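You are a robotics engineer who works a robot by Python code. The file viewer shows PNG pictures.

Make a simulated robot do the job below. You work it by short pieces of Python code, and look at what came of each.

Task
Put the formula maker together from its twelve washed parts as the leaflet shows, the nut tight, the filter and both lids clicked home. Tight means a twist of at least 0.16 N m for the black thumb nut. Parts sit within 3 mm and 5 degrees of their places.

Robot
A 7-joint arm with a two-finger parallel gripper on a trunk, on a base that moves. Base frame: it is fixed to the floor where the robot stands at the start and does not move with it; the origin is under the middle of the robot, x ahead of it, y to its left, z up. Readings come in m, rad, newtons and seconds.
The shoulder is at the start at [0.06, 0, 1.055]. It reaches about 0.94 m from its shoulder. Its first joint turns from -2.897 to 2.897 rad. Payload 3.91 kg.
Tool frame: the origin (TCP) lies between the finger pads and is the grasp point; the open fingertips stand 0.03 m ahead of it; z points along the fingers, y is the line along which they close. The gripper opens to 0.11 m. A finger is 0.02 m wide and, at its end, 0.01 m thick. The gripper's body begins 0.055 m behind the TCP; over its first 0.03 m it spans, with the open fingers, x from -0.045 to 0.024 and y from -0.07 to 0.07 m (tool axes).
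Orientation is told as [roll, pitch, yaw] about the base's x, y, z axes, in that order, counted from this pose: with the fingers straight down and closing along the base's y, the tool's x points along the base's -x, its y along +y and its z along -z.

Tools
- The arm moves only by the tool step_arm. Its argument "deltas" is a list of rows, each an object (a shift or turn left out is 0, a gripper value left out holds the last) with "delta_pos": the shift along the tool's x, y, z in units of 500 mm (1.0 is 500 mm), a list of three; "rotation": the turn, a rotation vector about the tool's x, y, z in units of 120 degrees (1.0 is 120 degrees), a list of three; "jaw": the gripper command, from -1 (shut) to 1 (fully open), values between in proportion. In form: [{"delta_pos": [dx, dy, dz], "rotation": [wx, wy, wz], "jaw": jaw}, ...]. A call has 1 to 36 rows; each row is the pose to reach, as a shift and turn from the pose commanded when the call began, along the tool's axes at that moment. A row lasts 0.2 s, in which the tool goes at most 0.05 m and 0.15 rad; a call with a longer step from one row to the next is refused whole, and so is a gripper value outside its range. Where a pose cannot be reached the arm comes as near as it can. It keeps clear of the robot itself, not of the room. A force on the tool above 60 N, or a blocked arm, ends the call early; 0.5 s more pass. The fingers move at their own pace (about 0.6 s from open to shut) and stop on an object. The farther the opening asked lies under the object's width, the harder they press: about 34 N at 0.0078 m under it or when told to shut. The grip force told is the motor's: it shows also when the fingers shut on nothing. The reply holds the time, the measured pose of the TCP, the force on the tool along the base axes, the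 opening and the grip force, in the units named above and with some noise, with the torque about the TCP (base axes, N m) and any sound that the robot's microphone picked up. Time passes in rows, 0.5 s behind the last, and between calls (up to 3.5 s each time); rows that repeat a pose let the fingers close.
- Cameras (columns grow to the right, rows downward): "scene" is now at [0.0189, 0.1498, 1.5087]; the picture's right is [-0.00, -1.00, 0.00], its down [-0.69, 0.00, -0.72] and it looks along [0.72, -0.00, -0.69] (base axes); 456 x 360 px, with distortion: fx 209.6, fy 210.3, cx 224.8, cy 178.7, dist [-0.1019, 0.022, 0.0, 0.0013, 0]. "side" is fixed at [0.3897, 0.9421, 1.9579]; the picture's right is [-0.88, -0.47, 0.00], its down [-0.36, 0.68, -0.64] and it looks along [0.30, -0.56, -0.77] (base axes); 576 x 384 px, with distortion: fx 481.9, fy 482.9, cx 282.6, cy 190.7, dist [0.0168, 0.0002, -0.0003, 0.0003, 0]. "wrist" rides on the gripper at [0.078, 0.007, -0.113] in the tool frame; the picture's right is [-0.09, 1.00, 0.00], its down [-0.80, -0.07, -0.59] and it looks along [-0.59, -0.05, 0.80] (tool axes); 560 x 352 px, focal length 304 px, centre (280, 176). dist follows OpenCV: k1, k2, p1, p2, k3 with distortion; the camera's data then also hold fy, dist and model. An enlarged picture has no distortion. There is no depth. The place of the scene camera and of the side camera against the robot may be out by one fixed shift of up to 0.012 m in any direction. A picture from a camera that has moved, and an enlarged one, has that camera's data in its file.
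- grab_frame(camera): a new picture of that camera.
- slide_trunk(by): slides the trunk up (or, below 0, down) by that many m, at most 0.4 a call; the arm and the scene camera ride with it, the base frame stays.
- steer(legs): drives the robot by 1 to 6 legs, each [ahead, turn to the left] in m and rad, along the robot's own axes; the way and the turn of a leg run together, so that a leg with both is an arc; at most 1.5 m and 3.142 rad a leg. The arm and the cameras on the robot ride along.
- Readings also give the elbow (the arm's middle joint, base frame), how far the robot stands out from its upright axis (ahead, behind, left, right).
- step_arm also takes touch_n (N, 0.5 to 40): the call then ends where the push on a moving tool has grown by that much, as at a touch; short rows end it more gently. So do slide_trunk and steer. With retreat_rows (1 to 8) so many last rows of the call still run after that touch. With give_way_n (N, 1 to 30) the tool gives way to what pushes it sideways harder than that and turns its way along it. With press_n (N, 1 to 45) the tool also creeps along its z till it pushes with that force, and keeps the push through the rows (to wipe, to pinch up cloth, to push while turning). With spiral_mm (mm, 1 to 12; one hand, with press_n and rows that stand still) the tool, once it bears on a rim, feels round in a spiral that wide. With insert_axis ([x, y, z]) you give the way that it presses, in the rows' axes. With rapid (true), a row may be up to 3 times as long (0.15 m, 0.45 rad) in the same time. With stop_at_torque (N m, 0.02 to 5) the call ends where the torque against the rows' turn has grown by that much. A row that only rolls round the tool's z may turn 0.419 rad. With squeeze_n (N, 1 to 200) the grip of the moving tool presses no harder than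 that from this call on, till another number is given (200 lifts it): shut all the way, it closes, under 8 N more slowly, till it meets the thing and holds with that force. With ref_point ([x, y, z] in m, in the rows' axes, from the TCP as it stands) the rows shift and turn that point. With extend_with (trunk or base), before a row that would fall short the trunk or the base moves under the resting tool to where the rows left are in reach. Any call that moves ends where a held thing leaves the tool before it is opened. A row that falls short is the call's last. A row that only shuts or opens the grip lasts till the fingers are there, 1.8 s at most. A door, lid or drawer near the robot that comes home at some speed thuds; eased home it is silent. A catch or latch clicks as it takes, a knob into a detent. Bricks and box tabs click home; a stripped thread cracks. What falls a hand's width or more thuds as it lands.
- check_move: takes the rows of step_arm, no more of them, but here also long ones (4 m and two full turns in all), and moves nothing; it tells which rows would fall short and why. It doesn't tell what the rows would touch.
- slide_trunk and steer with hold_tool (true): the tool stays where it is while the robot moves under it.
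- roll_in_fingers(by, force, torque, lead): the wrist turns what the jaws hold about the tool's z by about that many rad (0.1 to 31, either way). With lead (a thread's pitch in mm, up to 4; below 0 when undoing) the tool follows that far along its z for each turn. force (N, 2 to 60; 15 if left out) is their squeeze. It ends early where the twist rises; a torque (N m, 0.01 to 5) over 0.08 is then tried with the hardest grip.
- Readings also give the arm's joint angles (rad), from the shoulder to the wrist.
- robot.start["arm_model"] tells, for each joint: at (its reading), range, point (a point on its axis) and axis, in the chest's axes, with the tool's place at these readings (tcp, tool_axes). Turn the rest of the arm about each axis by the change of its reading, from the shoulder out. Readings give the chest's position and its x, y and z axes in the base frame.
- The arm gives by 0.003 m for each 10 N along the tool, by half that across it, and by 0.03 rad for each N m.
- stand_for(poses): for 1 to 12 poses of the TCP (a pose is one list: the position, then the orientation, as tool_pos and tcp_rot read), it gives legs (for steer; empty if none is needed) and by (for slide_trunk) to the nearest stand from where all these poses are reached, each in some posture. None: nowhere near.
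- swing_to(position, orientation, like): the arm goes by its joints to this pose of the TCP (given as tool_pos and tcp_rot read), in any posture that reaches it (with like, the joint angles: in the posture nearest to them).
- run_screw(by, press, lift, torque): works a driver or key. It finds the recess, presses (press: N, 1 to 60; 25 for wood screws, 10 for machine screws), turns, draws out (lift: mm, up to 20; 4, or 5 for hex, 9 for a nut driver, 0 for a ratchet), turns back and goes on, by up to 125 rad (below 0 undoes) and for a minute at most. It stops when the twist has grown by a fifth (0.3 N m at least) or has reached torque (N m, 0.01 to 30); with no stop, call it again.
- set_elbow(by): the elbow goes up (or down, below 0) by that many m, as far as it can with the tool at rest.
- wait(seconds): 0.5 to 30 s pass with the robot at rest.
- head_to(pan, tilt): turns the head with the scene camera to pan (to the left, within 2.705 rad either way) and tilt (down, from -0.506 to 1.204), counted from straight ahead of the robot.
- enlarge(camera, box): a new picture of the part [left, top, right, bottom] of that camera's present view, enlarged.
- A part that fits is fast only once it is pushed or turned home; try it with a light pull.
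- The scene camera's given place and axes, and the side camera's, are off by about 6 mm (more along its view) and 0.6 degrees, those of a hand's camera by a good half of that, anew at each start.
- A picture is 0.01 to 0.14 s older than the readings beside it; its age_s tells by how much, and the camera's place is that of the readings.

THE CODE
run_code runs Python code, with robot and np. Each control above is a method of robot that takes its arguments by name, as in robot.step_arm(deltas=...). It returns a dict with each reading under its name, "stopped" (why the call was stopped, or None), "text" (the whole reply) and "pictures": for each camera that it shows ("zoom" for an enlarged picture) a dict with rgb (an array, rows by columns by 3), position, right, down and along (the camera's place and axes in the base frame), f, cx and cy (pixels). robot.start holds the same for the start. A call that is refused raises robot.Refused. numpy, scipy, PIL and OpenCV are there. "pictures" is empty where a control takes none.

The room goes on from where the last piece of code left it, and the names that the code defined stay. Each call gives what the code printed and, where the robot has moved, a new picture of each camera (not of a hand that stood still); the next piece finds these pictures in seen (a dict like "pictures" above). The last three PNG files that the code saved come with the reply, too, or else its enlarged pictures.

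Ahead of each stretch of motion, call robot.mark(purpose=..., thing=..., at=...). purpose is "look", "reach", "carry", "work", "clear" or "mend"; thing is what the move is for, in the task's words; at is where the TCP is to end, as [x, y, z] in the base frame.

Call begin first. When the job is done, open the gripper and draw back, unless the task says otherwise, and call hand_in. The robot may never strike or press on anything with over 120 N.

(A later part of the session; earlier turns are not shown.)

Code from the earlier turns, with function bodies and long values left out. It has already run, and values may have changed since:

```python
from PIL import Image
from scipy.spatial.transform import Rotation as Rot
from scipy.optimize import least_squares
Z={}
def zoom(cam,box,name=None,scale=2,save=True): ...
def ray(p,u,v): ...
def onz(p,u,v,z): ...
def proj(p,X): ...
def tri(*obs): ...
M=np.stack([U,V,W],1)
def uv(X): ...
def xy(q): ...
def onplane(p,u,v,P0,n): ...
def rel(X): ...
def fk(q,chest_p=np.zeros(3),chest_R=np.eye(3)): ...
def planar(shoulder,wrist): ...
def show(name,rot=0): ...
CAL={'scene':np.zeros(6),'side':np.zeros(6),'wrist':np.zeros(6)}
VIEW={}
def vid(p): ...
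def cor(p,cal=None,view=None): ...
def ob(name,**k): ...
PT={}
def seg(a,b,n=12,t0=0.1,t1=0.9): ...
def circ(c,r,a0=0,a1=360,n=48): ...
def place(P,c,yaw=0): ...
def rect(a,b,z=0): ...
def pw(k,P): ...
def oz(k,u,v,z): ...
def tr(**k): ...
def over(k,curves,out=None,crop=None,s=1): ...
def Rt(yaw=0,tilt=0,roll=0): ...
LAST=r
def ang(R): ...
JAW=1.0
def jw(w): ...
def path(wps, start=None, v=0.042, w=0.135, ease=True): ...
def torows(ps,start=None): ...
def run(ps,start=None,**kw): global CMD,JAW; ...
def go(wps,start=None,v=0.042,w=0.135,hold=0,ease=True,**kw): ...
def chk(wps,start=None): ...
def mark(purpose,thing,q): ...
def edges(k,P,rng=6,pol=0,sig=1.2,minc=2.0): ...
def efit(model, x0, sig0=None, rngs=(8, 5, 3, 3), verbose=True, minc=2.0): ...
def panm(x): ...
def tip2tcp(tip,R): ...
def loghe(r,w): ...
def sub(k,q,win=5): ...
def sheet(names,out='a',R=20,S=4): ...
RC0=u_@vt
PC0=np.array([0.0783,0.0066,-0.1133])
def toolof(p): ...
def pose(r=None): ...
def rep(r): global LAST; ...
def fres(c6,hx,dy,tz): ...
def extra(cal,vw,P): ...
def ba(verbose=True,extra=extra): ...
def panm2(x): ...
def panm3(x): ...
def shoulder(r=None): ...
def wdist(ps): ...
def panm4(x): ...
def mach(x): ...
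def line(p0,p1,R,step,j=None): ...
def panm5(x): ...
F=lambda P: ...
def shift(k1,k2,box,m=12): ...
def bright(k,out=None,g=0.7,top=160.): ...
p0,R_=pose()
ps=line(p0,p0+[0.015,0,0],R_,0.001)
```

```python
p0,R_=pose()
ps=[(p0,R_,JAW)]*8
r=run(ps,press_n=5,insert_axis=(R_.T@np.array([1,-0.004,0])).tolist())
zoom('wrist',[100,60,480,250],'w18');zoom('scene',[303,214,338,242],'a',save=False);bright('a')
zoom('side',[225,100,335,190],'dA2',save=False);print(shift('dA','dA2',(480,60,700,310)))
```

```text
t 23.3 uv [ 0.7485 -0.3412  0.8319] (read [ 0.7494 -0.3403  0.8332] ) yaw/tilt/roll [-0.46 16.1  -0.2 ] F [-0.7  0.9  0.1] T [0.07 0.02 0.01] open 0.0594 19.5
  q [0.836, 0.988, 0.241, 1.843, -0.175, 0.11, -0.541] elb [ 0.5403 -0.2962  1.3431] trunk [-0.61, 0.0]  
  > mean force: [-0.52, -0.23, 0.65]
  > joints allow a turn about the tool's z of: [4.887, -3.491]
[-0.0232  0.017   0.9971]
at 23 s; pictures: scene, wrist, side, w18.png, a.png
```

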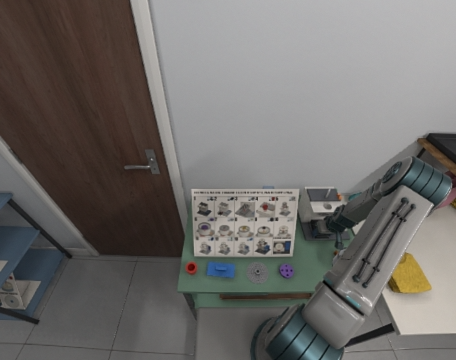

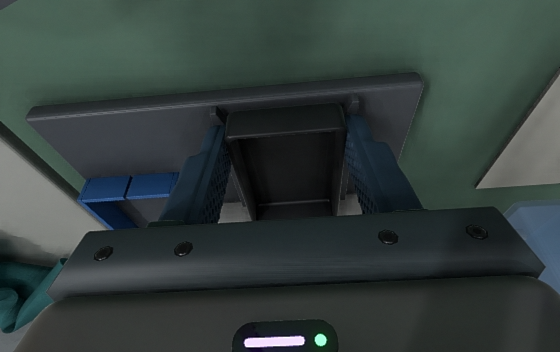

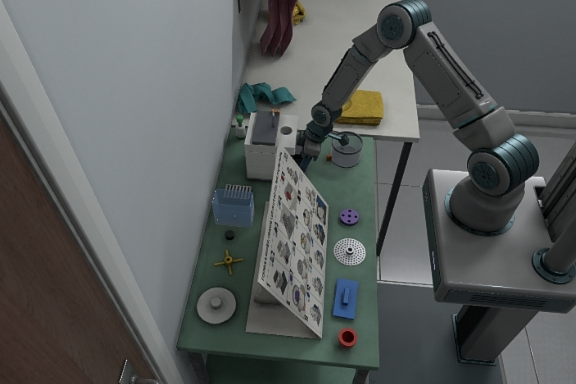

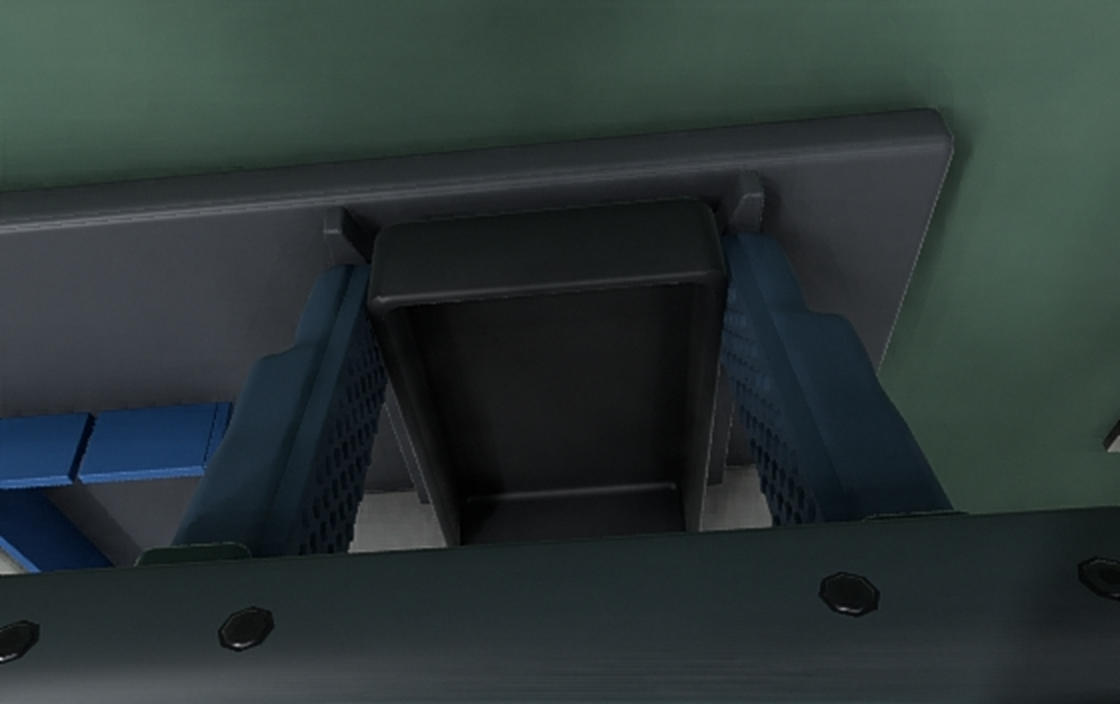

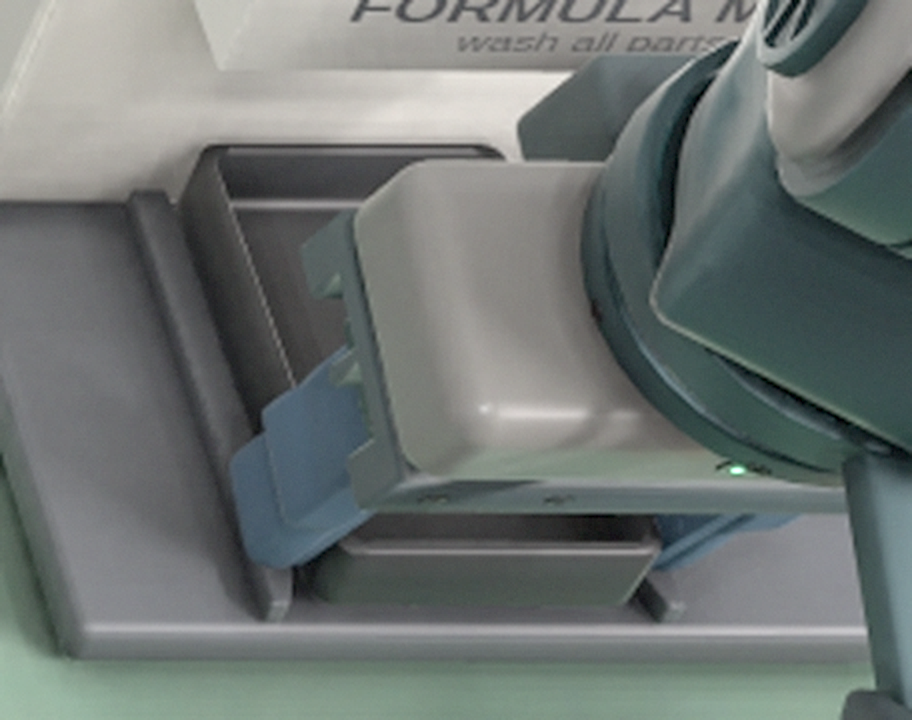

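```python
print('pan far top',oz('a',330,145,0.812),'col base',oz('a',60,202,0.793),'rail end top',oz('a',147,191,0.799),'plate front',oz('a',450,632,0.793),'pan near bottom',oz('a',480,604,0.794))
print('wrist: col base',oz('w18',740,465,0.793),oz('w18',385,492,0.793),'rail end',oz('w18',714,484,0.799),'pan near bottom',oz('w18',540,210,0.794),'plate bottom',oz('w18',800,121,0.779))
print('col',tr(a=(131,192),w18=(721,484)))
```

```text
pan far top [ 0.8353 -0.3396  0.812 ] col base [ 0.835  -0.2921  0.793 ] rail end top [ 0.8335 -0.3071  0.799 ] plate front [ 0.7413 -0.3376  0.793 ] pan near bottom [ 0.7465 -0.3445  0.794 ]
wrist: col base [ 0.8315 -0.2988  0.793 ] [ 0.8333 -0.3896  0.793 ] rail end [ 0.8301 -0.3062  0.799 ] pan near bottom [ 0.7441 -0.3416  0.794 ] plate bottom [ 0.7414 -0.2942  0.779 ]
col (array([ 0.834 , -0.3043,  0.7972]), [0.0006, 0.0006])
at 23 s; pictures: none, as the robot has not moved
```

```python
zoom('side',[200,170,280,235],'dG',save=False);bright('dG',top=200.)
T=0.779
print('tank bottom',[oz('dB',*q,T) for q in [(428,378),(703,403),(727,292),(455,270)]])
for zt in [0.87,0.88,0.89]:
    print(zt,'tank top',[oz('dB',*q,zt) for q in [(397,215),(694,247),(716,130),(428,106)]])
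for zt in [0.795,0.80,0.805]:
    print(zt,'grate',[oz('dB',*q,zt) for q in [(508,71),(703,87),(684,186),(485,169)]])
print('tank top in w3',[oz('w3',*q,0.885) for q in [(961,663),(1086,658)]])
print(tr(w3=(961,663),dB=(428,106)),tr(w3=(1086,658),dB=(397,215)))
```

```text
tank bottom [array([ 0.9959, -0.0947,  0.779 ]), array([ 0.8887, -0.0933,  0.779 ]), array([ 0.8866, -0.1471,  0.779 ]), array([ 0.9949, -0.1474,  0.779 ])]
0.87 tank top [array([ 0.9993, -0.1028,  0.87  ]), array([ 0.8884, -0.0987,  0.87  ]), array([ 0.8878, -0.1545,  0.87  ]), array([ 0.9976, -0.1556,  0.87  ])]
0.88 tank top [array([ 0.9968, -0.0952,  0.88  ]), array([ 0.8869, -0.0911,  0.88  ]), array([ 0.8863, -0.1464,  0.88  ]), array([ 0.995 , -0.1474,  0.88  ])]
0.89 tank top [array([ 0.9942, -0.0875,  0.89  ]), array([ 0.8853, -0.0835,  0.89  ]), array([ 0.8847, -0.1383,  0.89  ]), array([ 0.9924, -0.1393,  0.89  ])]
0.795 grate [array([ 0.9878, -0.2381,  0.795 ]), array([ 0.9077, -0.2373,  0.795 ]), array([ 0.9082, -0.1857,  0.795 ]), array([ 0.9883, -0.1866,  0.795 ])]
0.8 grate [array([ 0.9867, -0.2339,  0.8   ]), array([ 0.9069, -0.2332,  0.8   ]), array([ 0.9074, -0.1817,  0.8   ]), array([ 0.9871, -0.1826,  0.8   ])]
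0.805 grate [array([ 0.9855, -0.2297,  0.805 ]), array([ 0.9061, -0.229 ,  0.805 ]), array([ 0.9066, -0.1778,  0.805 ]), array([ 0.9859, -0.1787,  0.805 ])]
tank top in w3 [array([ 0.9884, -0.1476,  0.885 ]), array([ 0.99  , -0.0929,  0.885 ])]
(array([ 0.9959, -0.1504,  0.8764]), [0.0, 0.0]) (array([ 0.9963, -0.0947,  0.8792]), [0.001, 0.001])
at 23 s; pictures: dG.png
```

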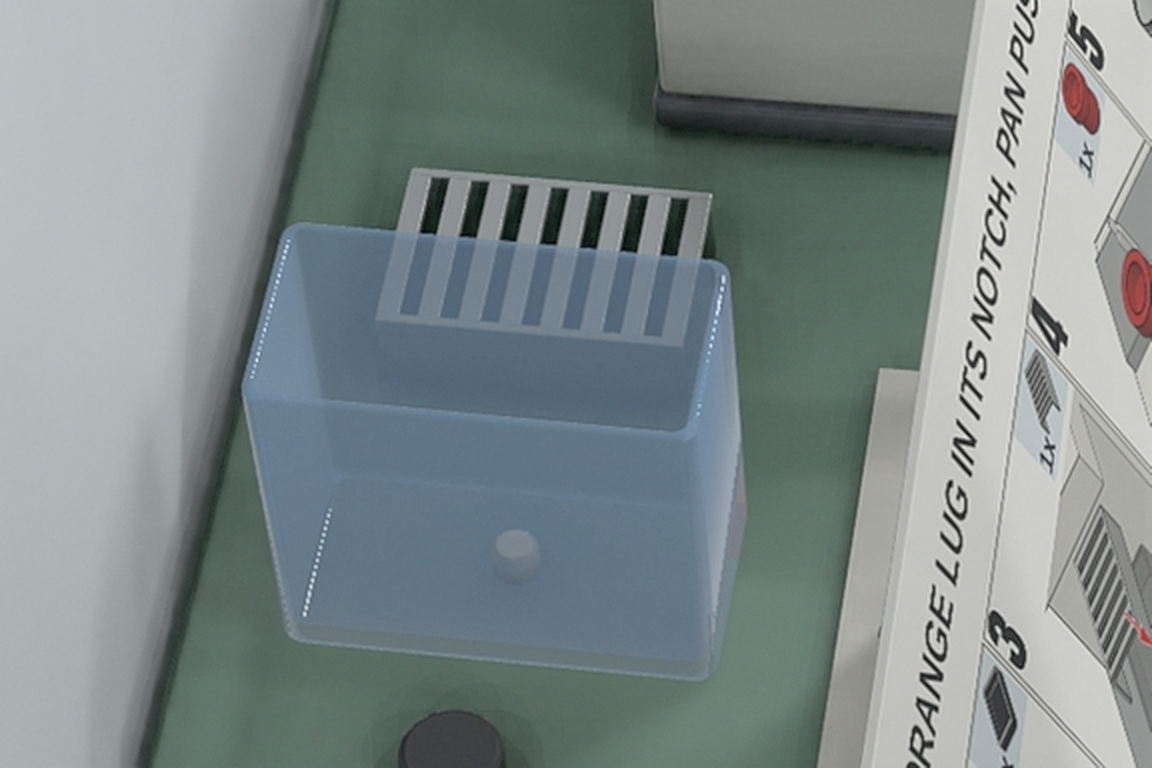

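```python
p0,R_=pose()
mark('clear','drip pan',[0.70,-0.335,0.875])
q=p0+[0,0,-0.0008]
ps=[(q,R_,JAW),(q,R_,jw(0.070))]
r=run(ps)
mark('reach','grate',[0.946,-0.208,0.824])
wps=[([0.728,-0.341,0.850],Rt(-0.5,16)),([0.700,-0.325,0.95],Rt(-0.5,10)),([0.76,-0.29,1.09],Rt(-0.5,3),0.066),([0.88,-0.235,1.105],Rt(-0.5,0)),([0.944,-0.209,1.03],Rt(-0.5,0)),([0.946,-0.208,0.935],Rt(-0.5,0))]
chk(wps)
r=go(wps)
```

```text
t 23.9 uv [ 0.7509 -0.3406  0.8333] (read [ 0.749  -0.3409  0.8333] ) yaw/tilt/roll [-0.5  16.07  0.03] F [-1.3 -0.6  2.2] T [-0.03  0.01 -0.01] open 0.0699 0.1
  q [0.84, 0.988, 0.243, 1.843, -0.176, 0.112, -0.543] elb [ 0.5394 -0.2938  1.3423] trunk [-0.61, 0.0]  
  > joints allow a turn about the tool's z of: [4.887, -3.491]
17 every row is in reach
rows 17
t 27.7 uv [ 0.9453 -0.2068  0.9333] (read [ 0.9446 -0.2074  0.9345] ) yaw/tilt/roll [-0.35  0.21  0.16] F [-0.  -0.1 -0.2] T [ 0.02  0.02 -0.02] open 0.0663 0.1
  q [0.356, 1.079, 0.22, 1.127, -0.234, 0.956, -0.11] elb [ 0.6399 -0.1628  1.3106] trunk [-0.61, 0.0]  
  > joints allow a turn about the tool's z of: [3.665, -3.316]
at 28 s; pictures: scene, wrist, side
```

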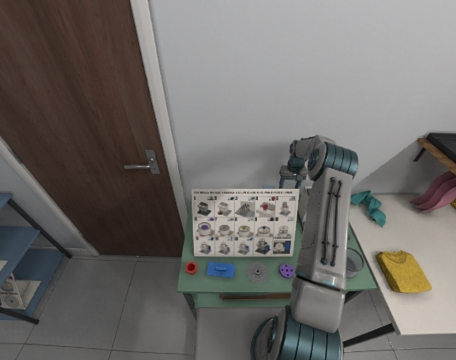

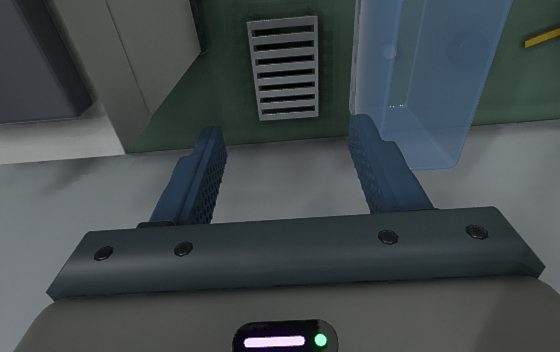

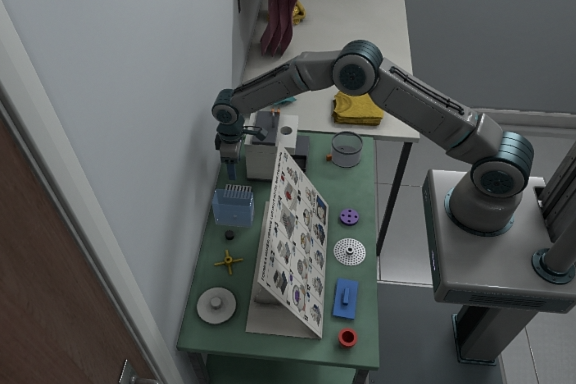

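```python
zoom('wrist',[180,0,400,138],'w20');zoom('wrist',[330,0,560,180],'w21');zoom('wrist',[0,0,260,170],'w22')
```

```text
at 28 s; pictures: w20.png, w21.png, w22.png
```

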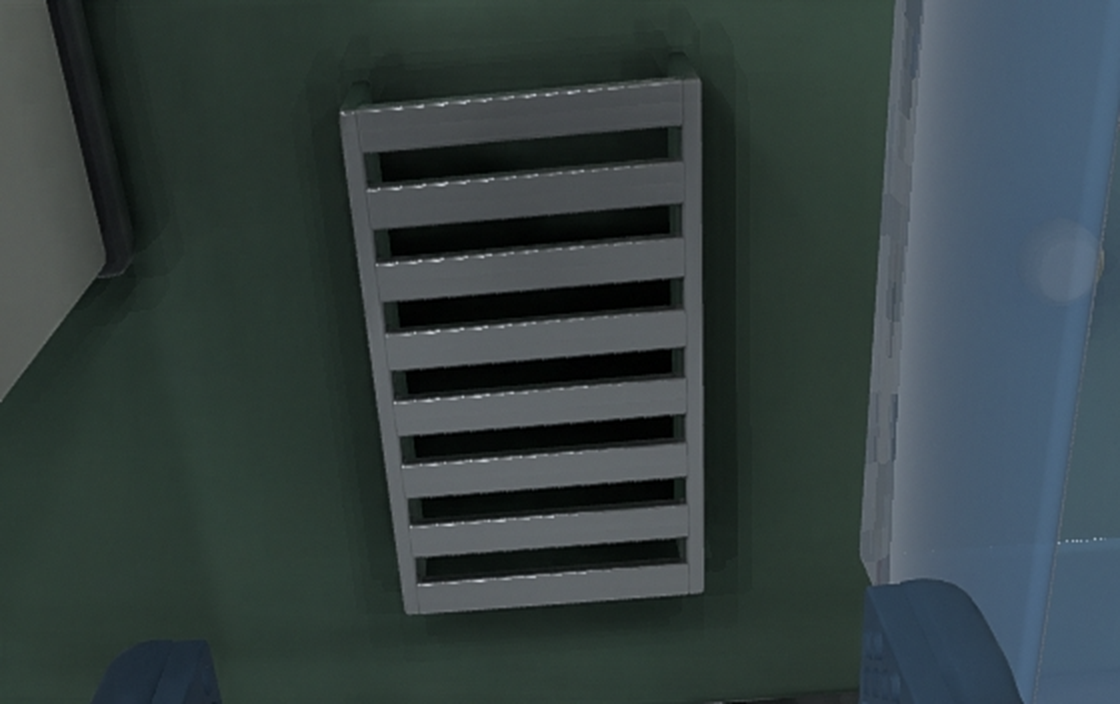

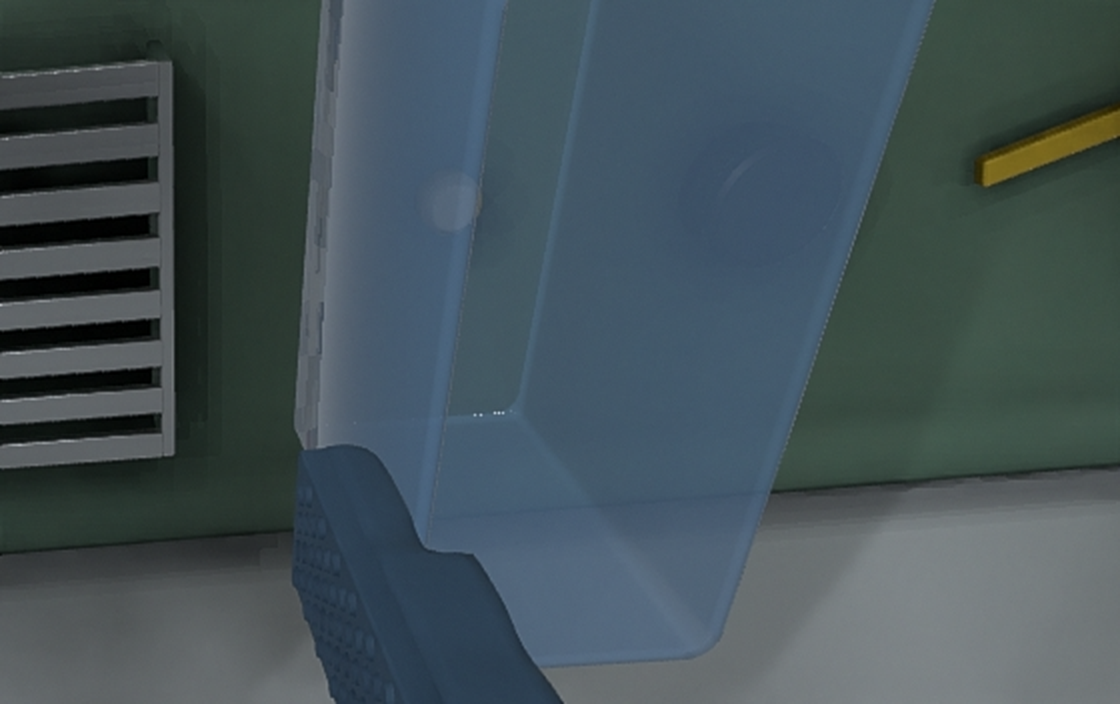

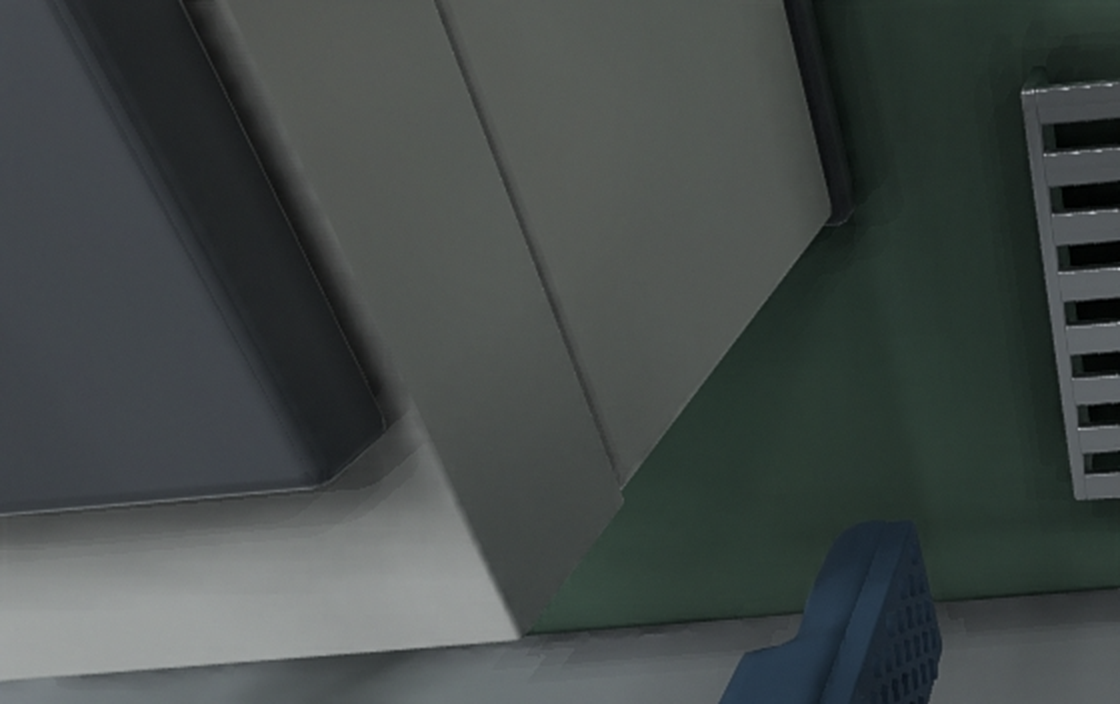

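```python
ob('hBLT',w22=(522,638))
ob('gFR',w20=(340,112),dG=(712,193),dB=(703,87));ob('gFL',w20=(700,78),dG=(683,347),dB=(684,186));ob('gBL',w20=(704,592),dG=(375,320),dB=(485,169));ob('gBR',w20=(405,614),dG=(412,168),dB=(508,71))
ob('spig',w21=(456,201),dG=(515,542))
names,sg=ba()
for n,s_ in zip(names,sg):
    if n[0]=='g' or n in('spig','hBLT','tip','hole','wheelc','hFLT'): print(n,uv(PT[n]),s_)
print(VIEW[vid(Z['w20'])])
print('tank top right edge',[oz('w21',*q,0.879) for q in [(487,10),(425,450)]],'left',[oz('w21',*q,0.879) for q in [(934,5),(722,640)]],'bottom right',[oz('w21',*q,0.780) for q in [(322,5),(294,420)]])
print('back edge',oz('w21',100,545,0.779),oz('w21',1000,476,0.779))
print('skirt foot',oz('w20',357,83,0.779),oz('w20',678,53,0.779))
pt,Rr=toolof('w20');c=cor(dict(Z['w20'],**{}),CAL,{})
for q in [(87,231),(494,207)]:
    w=seen['wrist'];c=cor(dict(w,cam='wrist'),CAL,{});o,d=ray(c,*q);o=Rr.T@(uv(o)-pt);d=Rr.T@uv(d);print(o+d*(-0.055-o[2])/d[2],o+d*(0.024-o[0])/d[0])
```

```text
scene [ 0.0063 -0.006  -0.0119 -0.0031 -0.0046 -0.0039]
side [-0.0022  0.0016  0.0141  0.0014  0.003   0.0003]
wrist [-0.0025 -0.0018  0.0002 -0.0046 -0.0013 -0.0029]
wrist sigma [0.0004 0.0004 0.0005 0.0019 0.0019 0.0018] fing [ 0.09  0.07  0.09 -0.38 -0.13  0.16  0.01 -0.62 -0.04  0.03 -0.16  0.69 -0.11 -0.11  0.24  0.2 ]
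large [('seatFL', 's4', array([-0.1, -3.8]))]
wheelc [ 0.6019 -0.1556  0.7892] [0.0008 0.0006 0.0011]
hFLT [ 0.7787 -0.271   0.9423] [0.001  0.0008 0.0012]
hBLT [ 0.9263 -0.2721  0.9416] [0.0012 0.0008 0.0012]
hole [ 0.81   -0.3414  0.942 ] [0.0011 0.0008 0.0011]
tip [ 0.8484 -0.3414  1.0104] [0.0014 0.001  0.0013]
gFR [ 0.9066 -0.2318  0.8   ] [0.0009 0.0009 0.0013]
gFL [ 0.9071 -0.1801  0.7999] [0.0009 0.0008 0.0012]
gBL [ 0.987  -0.1811  0.7999] [0.001  0.0009 0.0012]
gBR [ 0.9866 -0.2333  0.7991] [0.0011 0.0009 0.0013]
spig [ 0.9409 -0.1214  0.7897] [0.001  0.0009 0.0012]
[-0.001   0.0007 -0.0002 -0.0006 -0.0007  0.0006]
tank top right edge [array([ 0.8919, -0.149 ,  0.879 ]), array([ 0.9507, -0.1503,  0.879 ])] left [array([ 0.8965, -0.0946,  0.879 ]), array([ 0.9912, -0.0962,  0.879 ])] bottom right [array([ 0.9037, -0.1488,  0.78  ]), array([ 0.9905, -0.1507,  0.78  ])]
back edge [ 1.0209 -0.1989  0.779 ] [1.0226 0.0241 0.779 ]
skirt foot [ 0.9063 -0.2309  0.779 ] [ 0.9069 -0.1814  0.779 ]
[ 0.0233 -0.0536 -0.055 ] [ 0.024  -0.0529 -0.0557]
[ 0.023   0.0534 -0.055 ] [ 0.024   0.0525 -0.056 ]
at 28 s; pictures: none, as the robot has not moved
```

```python
def posec(k):
    c=dict(cor(k,{n:np.zeros(6) for n in CAL},VIEW));return toolof(c)
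st=posec('w20');print(st[0],ang(st[1]))
Rg=Rt(-0.9,0);g=np.array([0.9468,-0.2080,0.8225])
mark('reach','grate',g)
ps=path([(g+[0,0,0.04],Rg,0.063),(g,Rg)],start=st,v=0.03);ps+=[ps[-1],(g,Rg,-1.0)]
r=run(ps,start=st,squeeze_n=15)
zoom('wrist',[150,0,450,190],'w23')
```

```text
[ 0.9457 -0.2079  0.9338] [-0.4042  0.2421  0.1505]
t 30.2 uv [ 0.9482 -0.2098  0.8224] (read [ 0.9452 -0.2091  0.8214] ) yaw/tilt/roll [-1.06  0.04 -0.02] F [ 0.1 -0.1 -0.6] T [ 0.03 -0.01 -0.01] open 0.0513 11.8
  q [0.335, 1.292, 0.187, 1.023, -0.241, 0.845, -0.103] elb [ 0.6627 -0.1654  1.2312] trunk [-0.61, 0.0]  
  > mean force: [-0.08, -0.1, 0.22]
  > joints allow a turn about the tool's z of: [3.665, -3.142]
at 30 s; pictures: scene, wrist, side, w23.png
```

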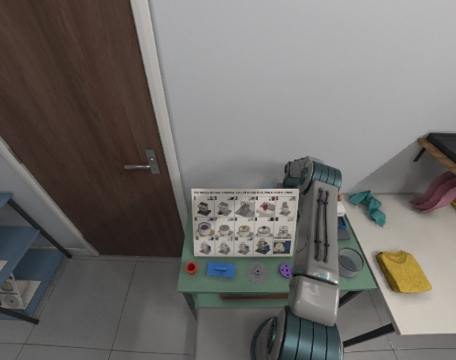

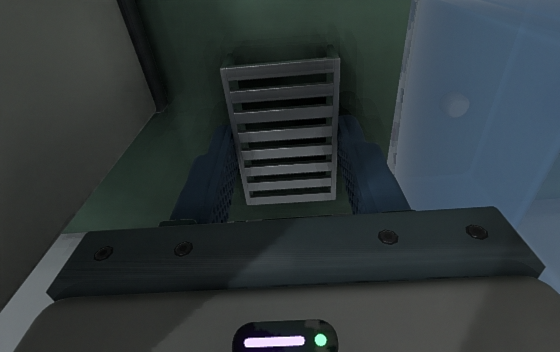

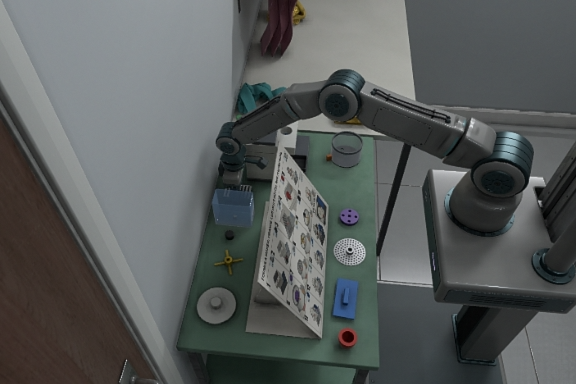

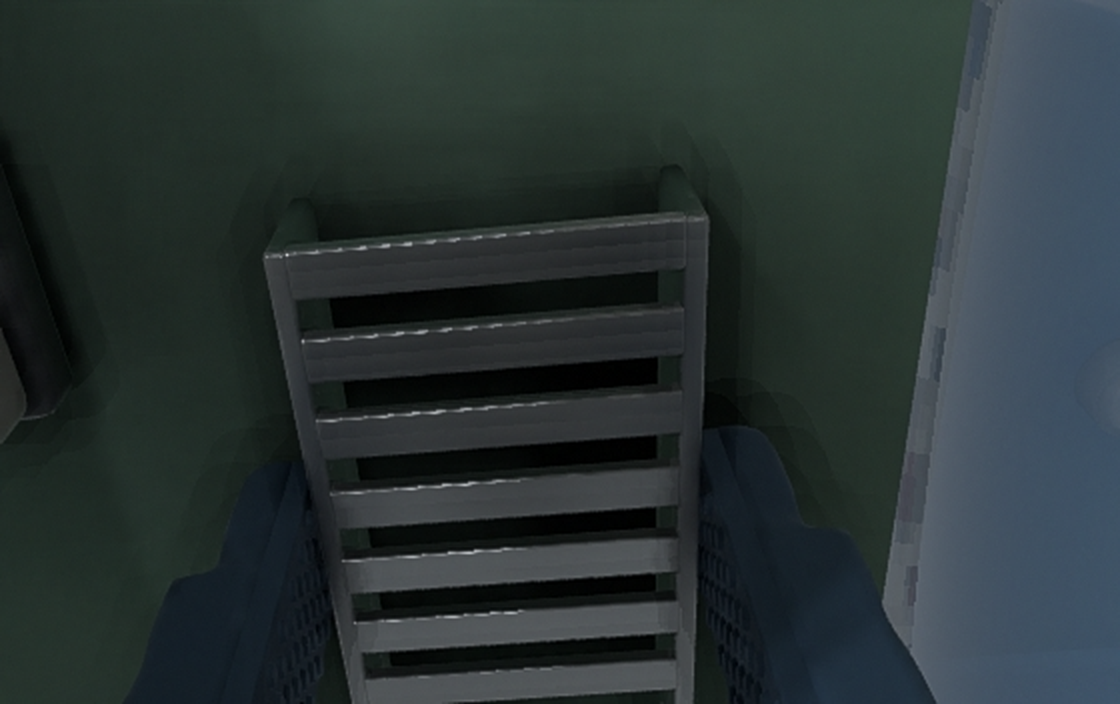

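```python
EST=(g.copy(),Rg.copy())
def mixR(A,B,a): return Rot.from_rotvec(a*Rot.from_matrix(B@A.T).as_rotvec()).as_matrix()@A
def meas(r=None):
    r=LAST if r is None else r
    p1,R1=pose();p2,R2=pose(r);return (p1+p2)/2,mixR(R1,R2,0.3)
def path(wps,start=None,v=0.042,w=0.135,ease=True,_p=path):
    return _p(wps,EST if start is None else start,v,w,ease)
def torows(ps,start=None):
    p0,Rs=EST if start is None else start
    return [{'delta_pos':(Rs.T@(p-p0)/0.5).tolist(),'rotation':(Rot.from_matrix(Rs.T@R).as_rotvec()/np.radians(120)).tolist(),'jaw':float(np.clip(j,-1,1))} for p,R,j in ps]
def run(ps,start=None,gain=0.3,**kw):
    global JAW,EST
    r=robot.step_arm(deltas=torows(ps,start),**kw);rep(r);pm,Rm=meas(r)
    pc,Rc=ps[-1][:2]
    if r['stopped'] or 'press_n' in kw or 'give_way_n' in kw or np.linalg.norm(pm-pc)>0.004:
        EST=(pm,Rm)
        if not r['stopped']: JAW=ps[-1][2]
    else:
        print('  meas-cmd',np.round((pm-pc)*1000,1),np.round(ang(Rm)-ang(Rc),2))
        EST=(pc+gain*(pm-pc),mixR(Rc,Rm,gain));JAW=ps[-1][2]
    return r
sp=np.array([0.672,-0.295,0.8228])
wps=[(g+[0,0,0.10],Rg),([0.925,-0.228,1.02],Rg),([0.83,-0.262,1.06],Rg),([0.72,-0.288,1.02],Rg),(sp+[0.002,0,0.09],Rt(-0.3,0)),(sp,Rt(-0.3,0))]
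chk(wps)
mark('carry','grate',sp)
ps=path(wps[:-1]+[(sp+[0,0,0.004],Rt(-0.3,0))]);ps+=[(sp+[0,0,0.0015],Rt(-0.3,0),JAW),(sp,Rt(-0.3,0),JAW),(sp,Rt(-0.3,0),JAW)]
r=run(ps)
zoom('wrist',[150,30,450,220],'w24')
```

```text
17 every row is in reach
t 34.4 uv [ 0.669  -0.2941  0.823 ] (read [ 0.6695 -0.2932  0.8241] ) yaw/tilt/roll [-0.48  0.1   0.07] F [ 0.   0.  -0.6] T [-0.04 -0.   -0.01] open 0.0511 12.7
  q [0.665, 0.93, 0.082, 2.0, -0.298, 0.222, -0.314] elb [ 0.5651 -0.2459  1.3617] trunk [-0.61, 0.0]  
  > joints allow a turn about the tool's z of: [4.712, -3.491]
  meas-cmd [-2.7  1.3  0.8] [-0.2   0.12  0.05]
at 34 s; pictures: scene, wrist, side, w24.png
```

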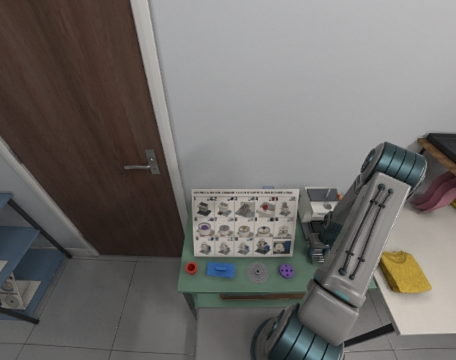

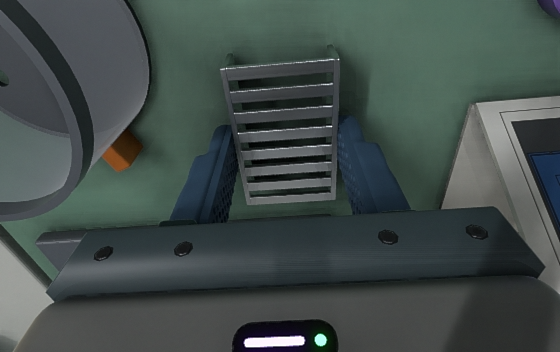

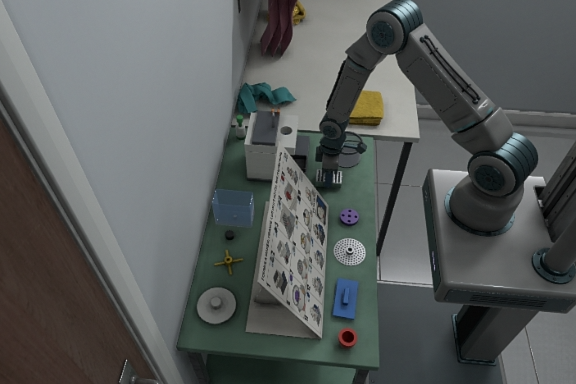

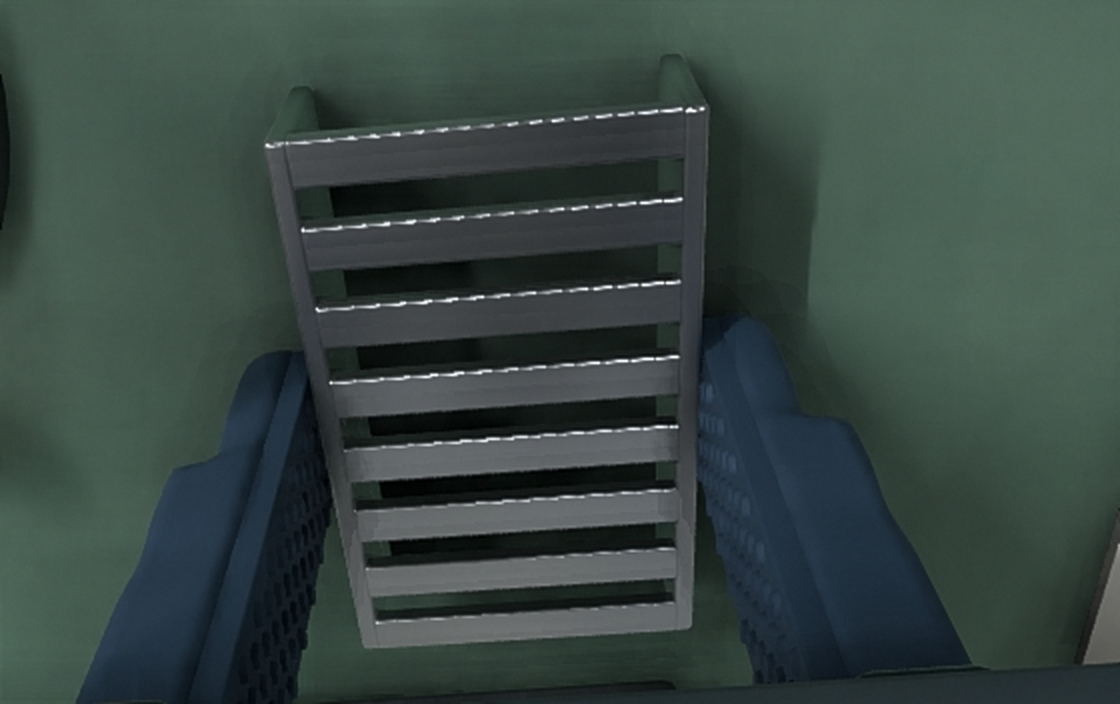

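```python
def camtool():
    c=CAL['wrist'];return PC0+RC0@c[:3],RC0@Rot.from_rotvec(c[3:]).as_matrix()
def tcam(k):
    # picture with its camera placed in the tool frame (as if the tool frame were the uv frame)
    p=dict(Z[k]);o,R=camtool();p['position']=M@o;p['right'],p['down'],p['along']=(M@R).T;p['cor']=True
    Z[k+'t']=p;return k+'t'
def pnp(k,pts3,pts2,x0):
    f=lambda x:Rot.from_rotvec(x[3:]).apply(pts3)+x[:3]
    s=least_squares(lambda x:(pw(k,f(x))-np.array(pts2)).ravel(),x0,x_scale=1e-3);return s.x,np.round(s.fun,1)
kt=tcam('w24')
G3=np.array([[0.04,-0.026,0],[0.04,0.026,0],[-0.04,0.026,0],[-0.04,-0.026,0]])
xg,e=pnp(kt,G3,[(263,143),(709,103),(692,629),(363,648)],[0,0,0.0225,0,0,0]);print(xg,e)
p0,R_=EST
top=p0+R_@xg[:3];print(top)
Rg2=Rt(ang(R_)[0],18)
tip=top+[-0.031,0,-0.005];g2=tip2tcp(tip,Rg2);print(g2,wdist([(g2,Rg2,0)]))
mark('reach','grate',g2)
q=p0+[0,0,-0.0006]
ps=[(q,R_,JAW),(q,R_,jw(0.063))]
JAW=jw(0.063)
ps+=path([((q+g2)/2+[0,0,0.003],mixR(R_,Rg2,0.5)),(g2,Rg2)],start=(q,R_),w=0.11)
ps+=[ps[-1],(g2,Rg2,-1.0)]
r=run(ps,squeeze_n=20)
zoom('wrist',[150,60,420,230],'w25')
```

```text
[ 0.0008 -0.0001  0.0216 -0.     -0.0013  0.0042] [-0.4 -1.  -0.   0.9 -0.3 -0.4  0.9  0.6]
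[ 0.6704 -0.2947  0.8014]
[ 0.6301 -0.2946  0.8249] [0.387]
t 37.3 uv [ 0.6297 -0.2951  0.8245] (read [ 0.6295 -0.2944  0.8262] ) yaw/tilt/roll [-0.44 17.79 -0.15] F [-0.2 -0.1  0.2] T [ 0.01 -0.01  0.02] open 0.0511 18.2
  q [0.902, 0.911, 0.162, 2.244, -0.396, -0.243, -0.412] elb [ 0.5103 -0.2991  1.3705] trunk [-0.61, 0.0]  
  > mean force: [-0.19, 0.14, -0.29]
  > joints allow a turn about the tool's z of: [5.76, -4.363]
  meas-cmd [-0.5 -0.1  0.4] [-0.11 -0.2  -0.12]
at 37 s; pictures: scene, wrist, side, w25.png
```

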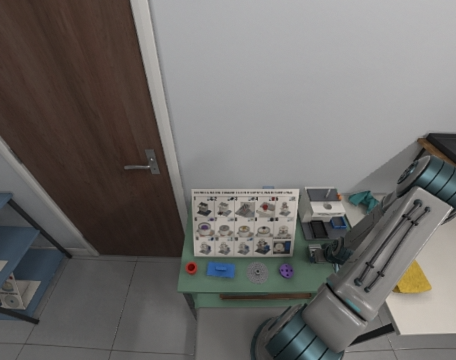

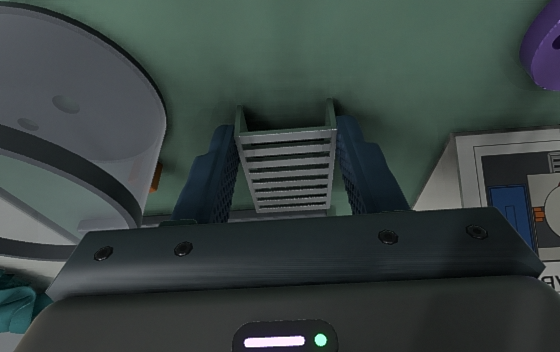

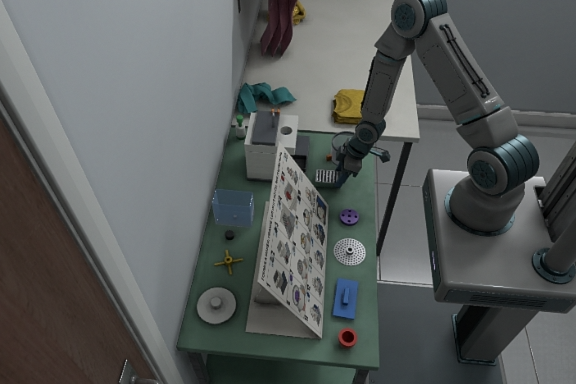

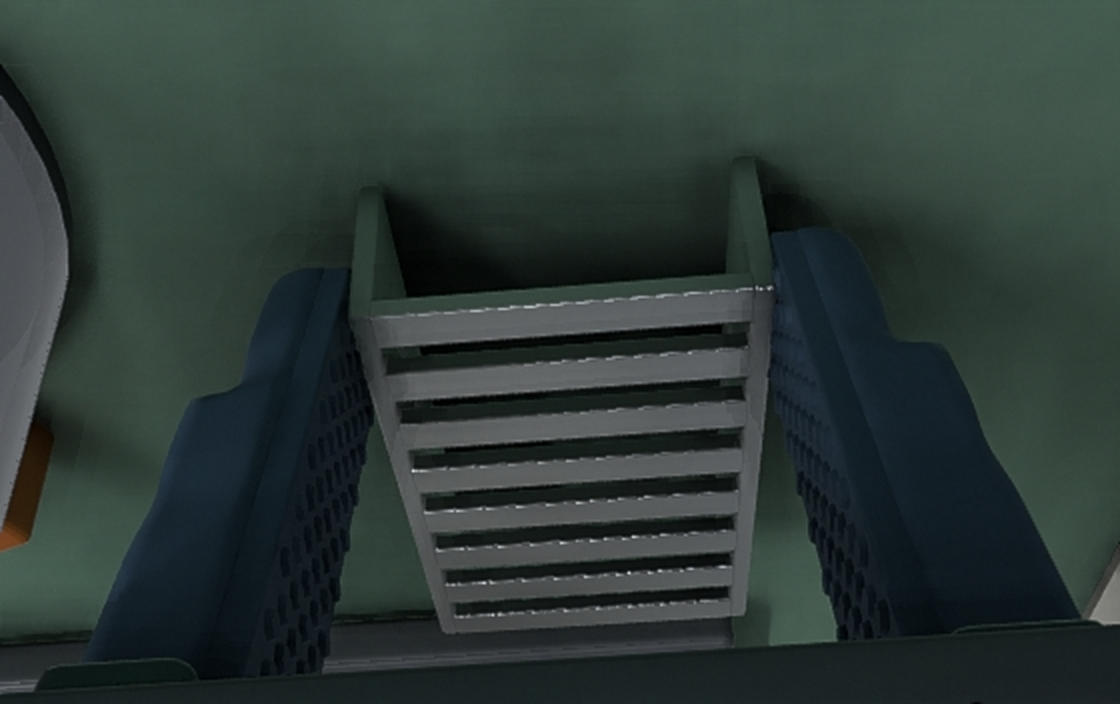

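```python
kt=tcam('w25')
xg,e=pnp(kt,G3,[(349,319),(774,286),(745,615),(443,633)],[-0.03,0,0.035,0,0.3,0]);print(xg,e,np.degrees(xg[3:]))
p0,R_=EST;print(p0+R_@xg[:3],R_@xg[:3])
Rh=Rt(-0.3,17.9);h=np.array([0.746,-0.3412,0.862])
mark('carry','grate',[0.748,-0.3412,0.843])
r=go([([0.645,-0.302,0.855],Rh),([0.70,-0.334,0.867],Rh),(h,Rh)],v=0.03)
zoom('wrist',[150,20,420,230],'w26');zoom('scene',[300,205,345,242],'s10')
```

```text
[-0.0324 -0.0002  0.0357 -0.0018  0.3054 -0.0005] [-0.5 -0.3  0.4  0.2 -1.  -0.2  1.2  0.3] [-0.1029 17.5002 -0.0289]
[ 0.6718 -0.2952  0.8011] [ 0.0418 -0.0005 -0.0239]
rows 7
t 39.2 uv [ 0.7446 -0.3409  0.8619] (read [ 0.745  -0.3404  0.8616] ) yaw/tilt/roll [-0.37 17.68 -0.16] F [-1.3  0.1 -0.4] T [-0.01  0.01 -0.02] open 0.0511 18.4
  q [0.908, 0.925, 0.312, 1.897, -0.391, 0.117, -0.353] elb [ 0.5138 -0.2988  1.3635] trunk [-0.61, 0.0]  
  > joints allow a turn about the tool's z of: [4.887, -3.491]
  meas-cmd [-1.2  0.5 -0.3] [-0.12 -0.18 -0.13]
at 39 s; pictures: scene, wrist, side, w26.png, s10.png
```

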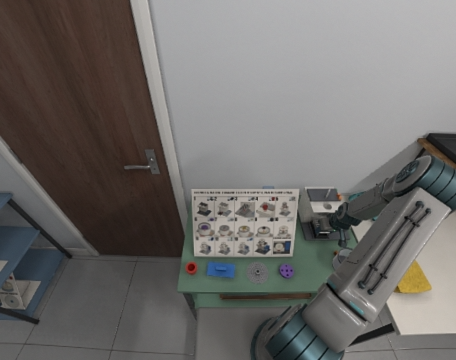

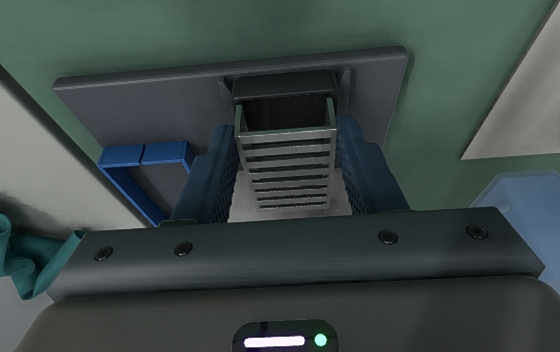

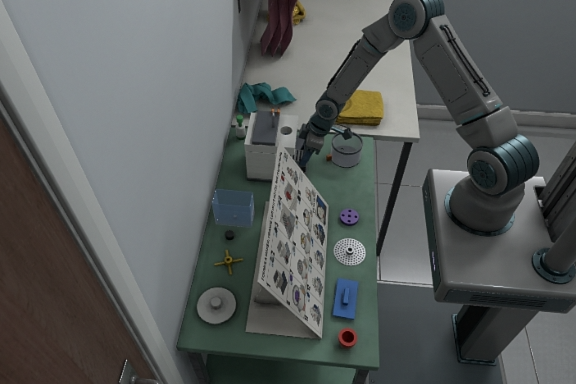

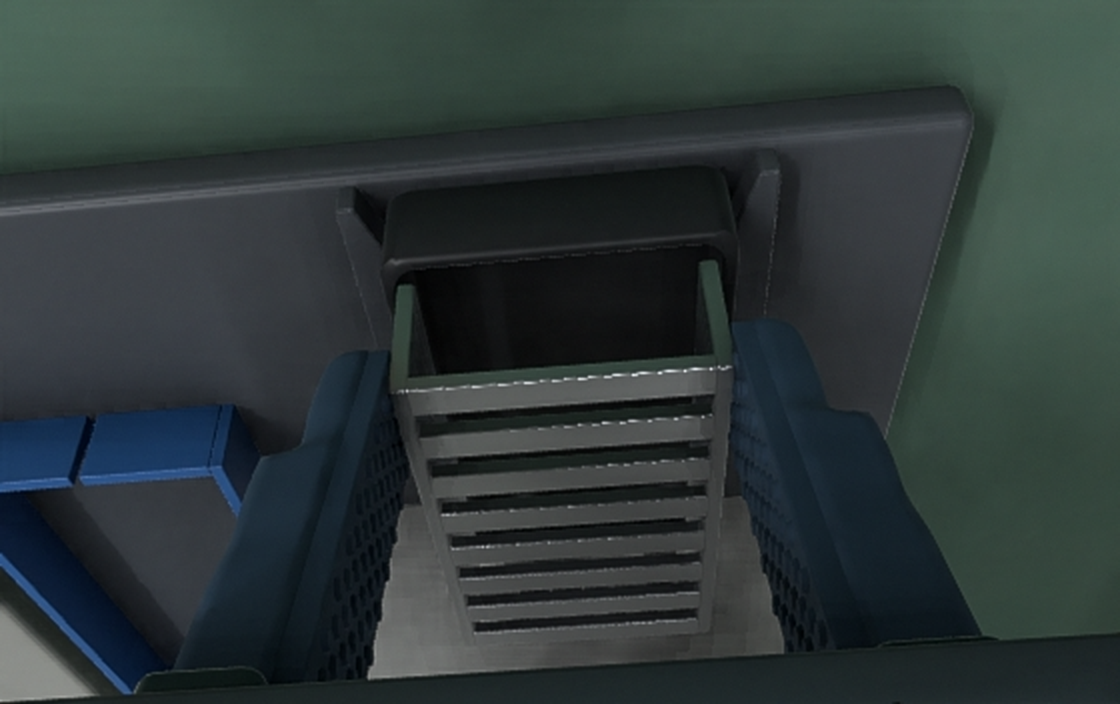

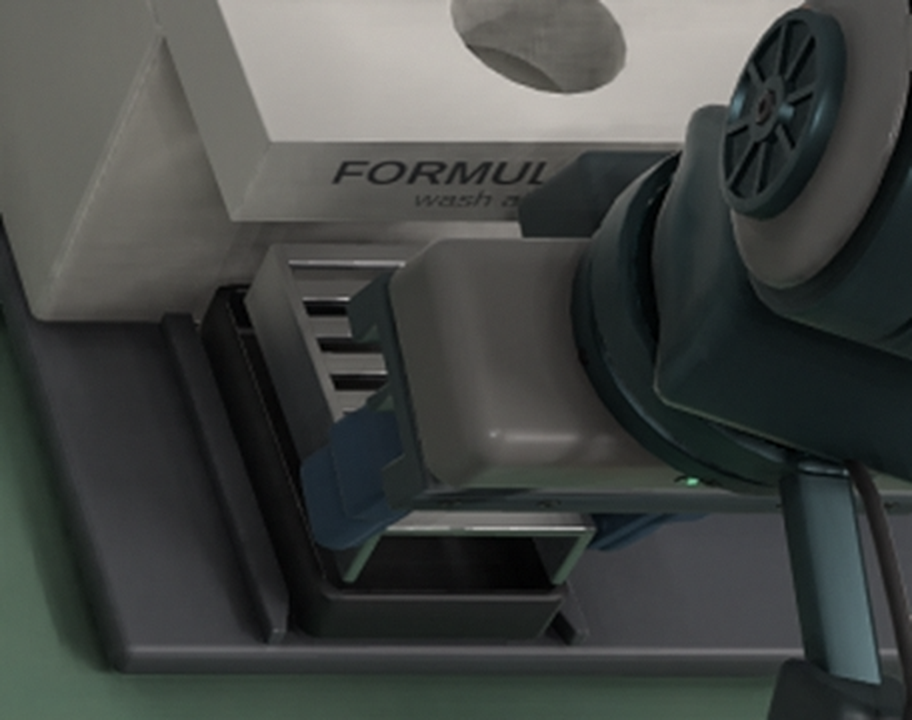

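```python
pt,Rr=toolof('w26')
zr=0.811
print('pan rim sides',oz('w26',382,272,zr-0.001),oz('w26',738,243,zr-0.001),'inner front',oz('w26',420,268,zr),oz('w26',700,245,zr),'bottom front',oz('w26',420,191,0.793),oz('w26',700,168,0.793))
print('rails',oz('w26',337,212,0.799),oz('w26',779,170,0.799))
gt=Rot.from_rotvec(xg[3:]).apply(G3)+xg[:3];gw=gt@Rr.T+pt;print(gw)
zb=gw[0,2]-0.021
print('feet',oz('w26',396,286,zb),oz('w26',717,260,zb))
print('scene: pan front rim',oz('s10',330,595,zr),oz('s10',560,597,zr),'far rim',oz('s10',235,286,zr),'feet',oz('s10',345,581,zb),oz('s10',561,583,zb))
```

```text
pan rim sides [ 0.7461 -0.3703  0.81  ] [ 0.7465 -0.3109  0.81  ] inner front [ 0.7451 -0.3636  0.811 ] [ 0.7454 -0.3173  0.811 ] bottom front [ 0.7432 -0.3641  0.793 ] [ 0.7438 -0.3154  0.793 ]
rails [ 0.7415 -0.3778  0.799 ] [ 0.7412 -0.3031  0.799 ]
[[ 0.7461 -0.3672  0.8376]
 [ 0.7465 -0.3152  0.8376]
 [ 0.8265 -0.3157  0.8378]
 [ 0.8261 -0.3677  0.8379]]
feet [ 0.7437 -0.3669  0.8166] [ 0.744  -0.3153  0.8166]
scene: pan front rim [ 0.7446 -0.3138  0.811 ] [ 0.7442 -0.3682  0.811 ] far rim [ 0.8323 -0.3178  0.811 ] feet [ 0.745  -0.3157  0.8166] [ 0.7446 -0.3666  0.8166]
at 39 s; pictures: none, as the robot has not moved
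```

```python
p0,R_=EST
a_=p0+[0.003,0.0006,-0.002]
Rq=mixR(R_,Rt(-0.1,17.6),1)
ps=line(p0,a_,Rq,0.002)+line(a_,a_+[0,0,-0.013],Rq,0.003)+line(a_+[0,0,-0.013],a_+[0,0,-0.021],Rq,0.001)
mark('carry','grate',a_+[0,0,-0.018])
r=run(ps,touch_n=3)
zoom('wrist',[150,20,420,230],'w27');zoom('scene',[300,205,345,242],'s10')
```

```text
t 41.8 uv [ 0.7479 -0.3402  0.8452] (read [ 0.7478 -0.3405  0.8456] ) yaw/tilt/roll [ 0.07 17.76 -0.09] F [-0.1 -0.4  0.7] T [ 0.   -0.02  0.04] open 0.0511 18.6
  q [0.894, 0.967, 0.302, 1.871, -0.396, 0.101, -0.358] elb [ 0.5252 -0.3002  1.3501] trunk [-0.61, 0.0] STOP: stopped in row 11: the force on the tool changed by as much as was asked; the commanded pose now lies on the row's line, as far along as the tool got
  > joints allow a turn about the tool's z of: [4.887, -3.491]
  > stopped in row 11: the force on the tool changed by as much as was asked; the commanded pose now lies on the row's line, as far along as the tool got
at 42 s; pictures: scene, wrist, side, w27.png, s10.png
```

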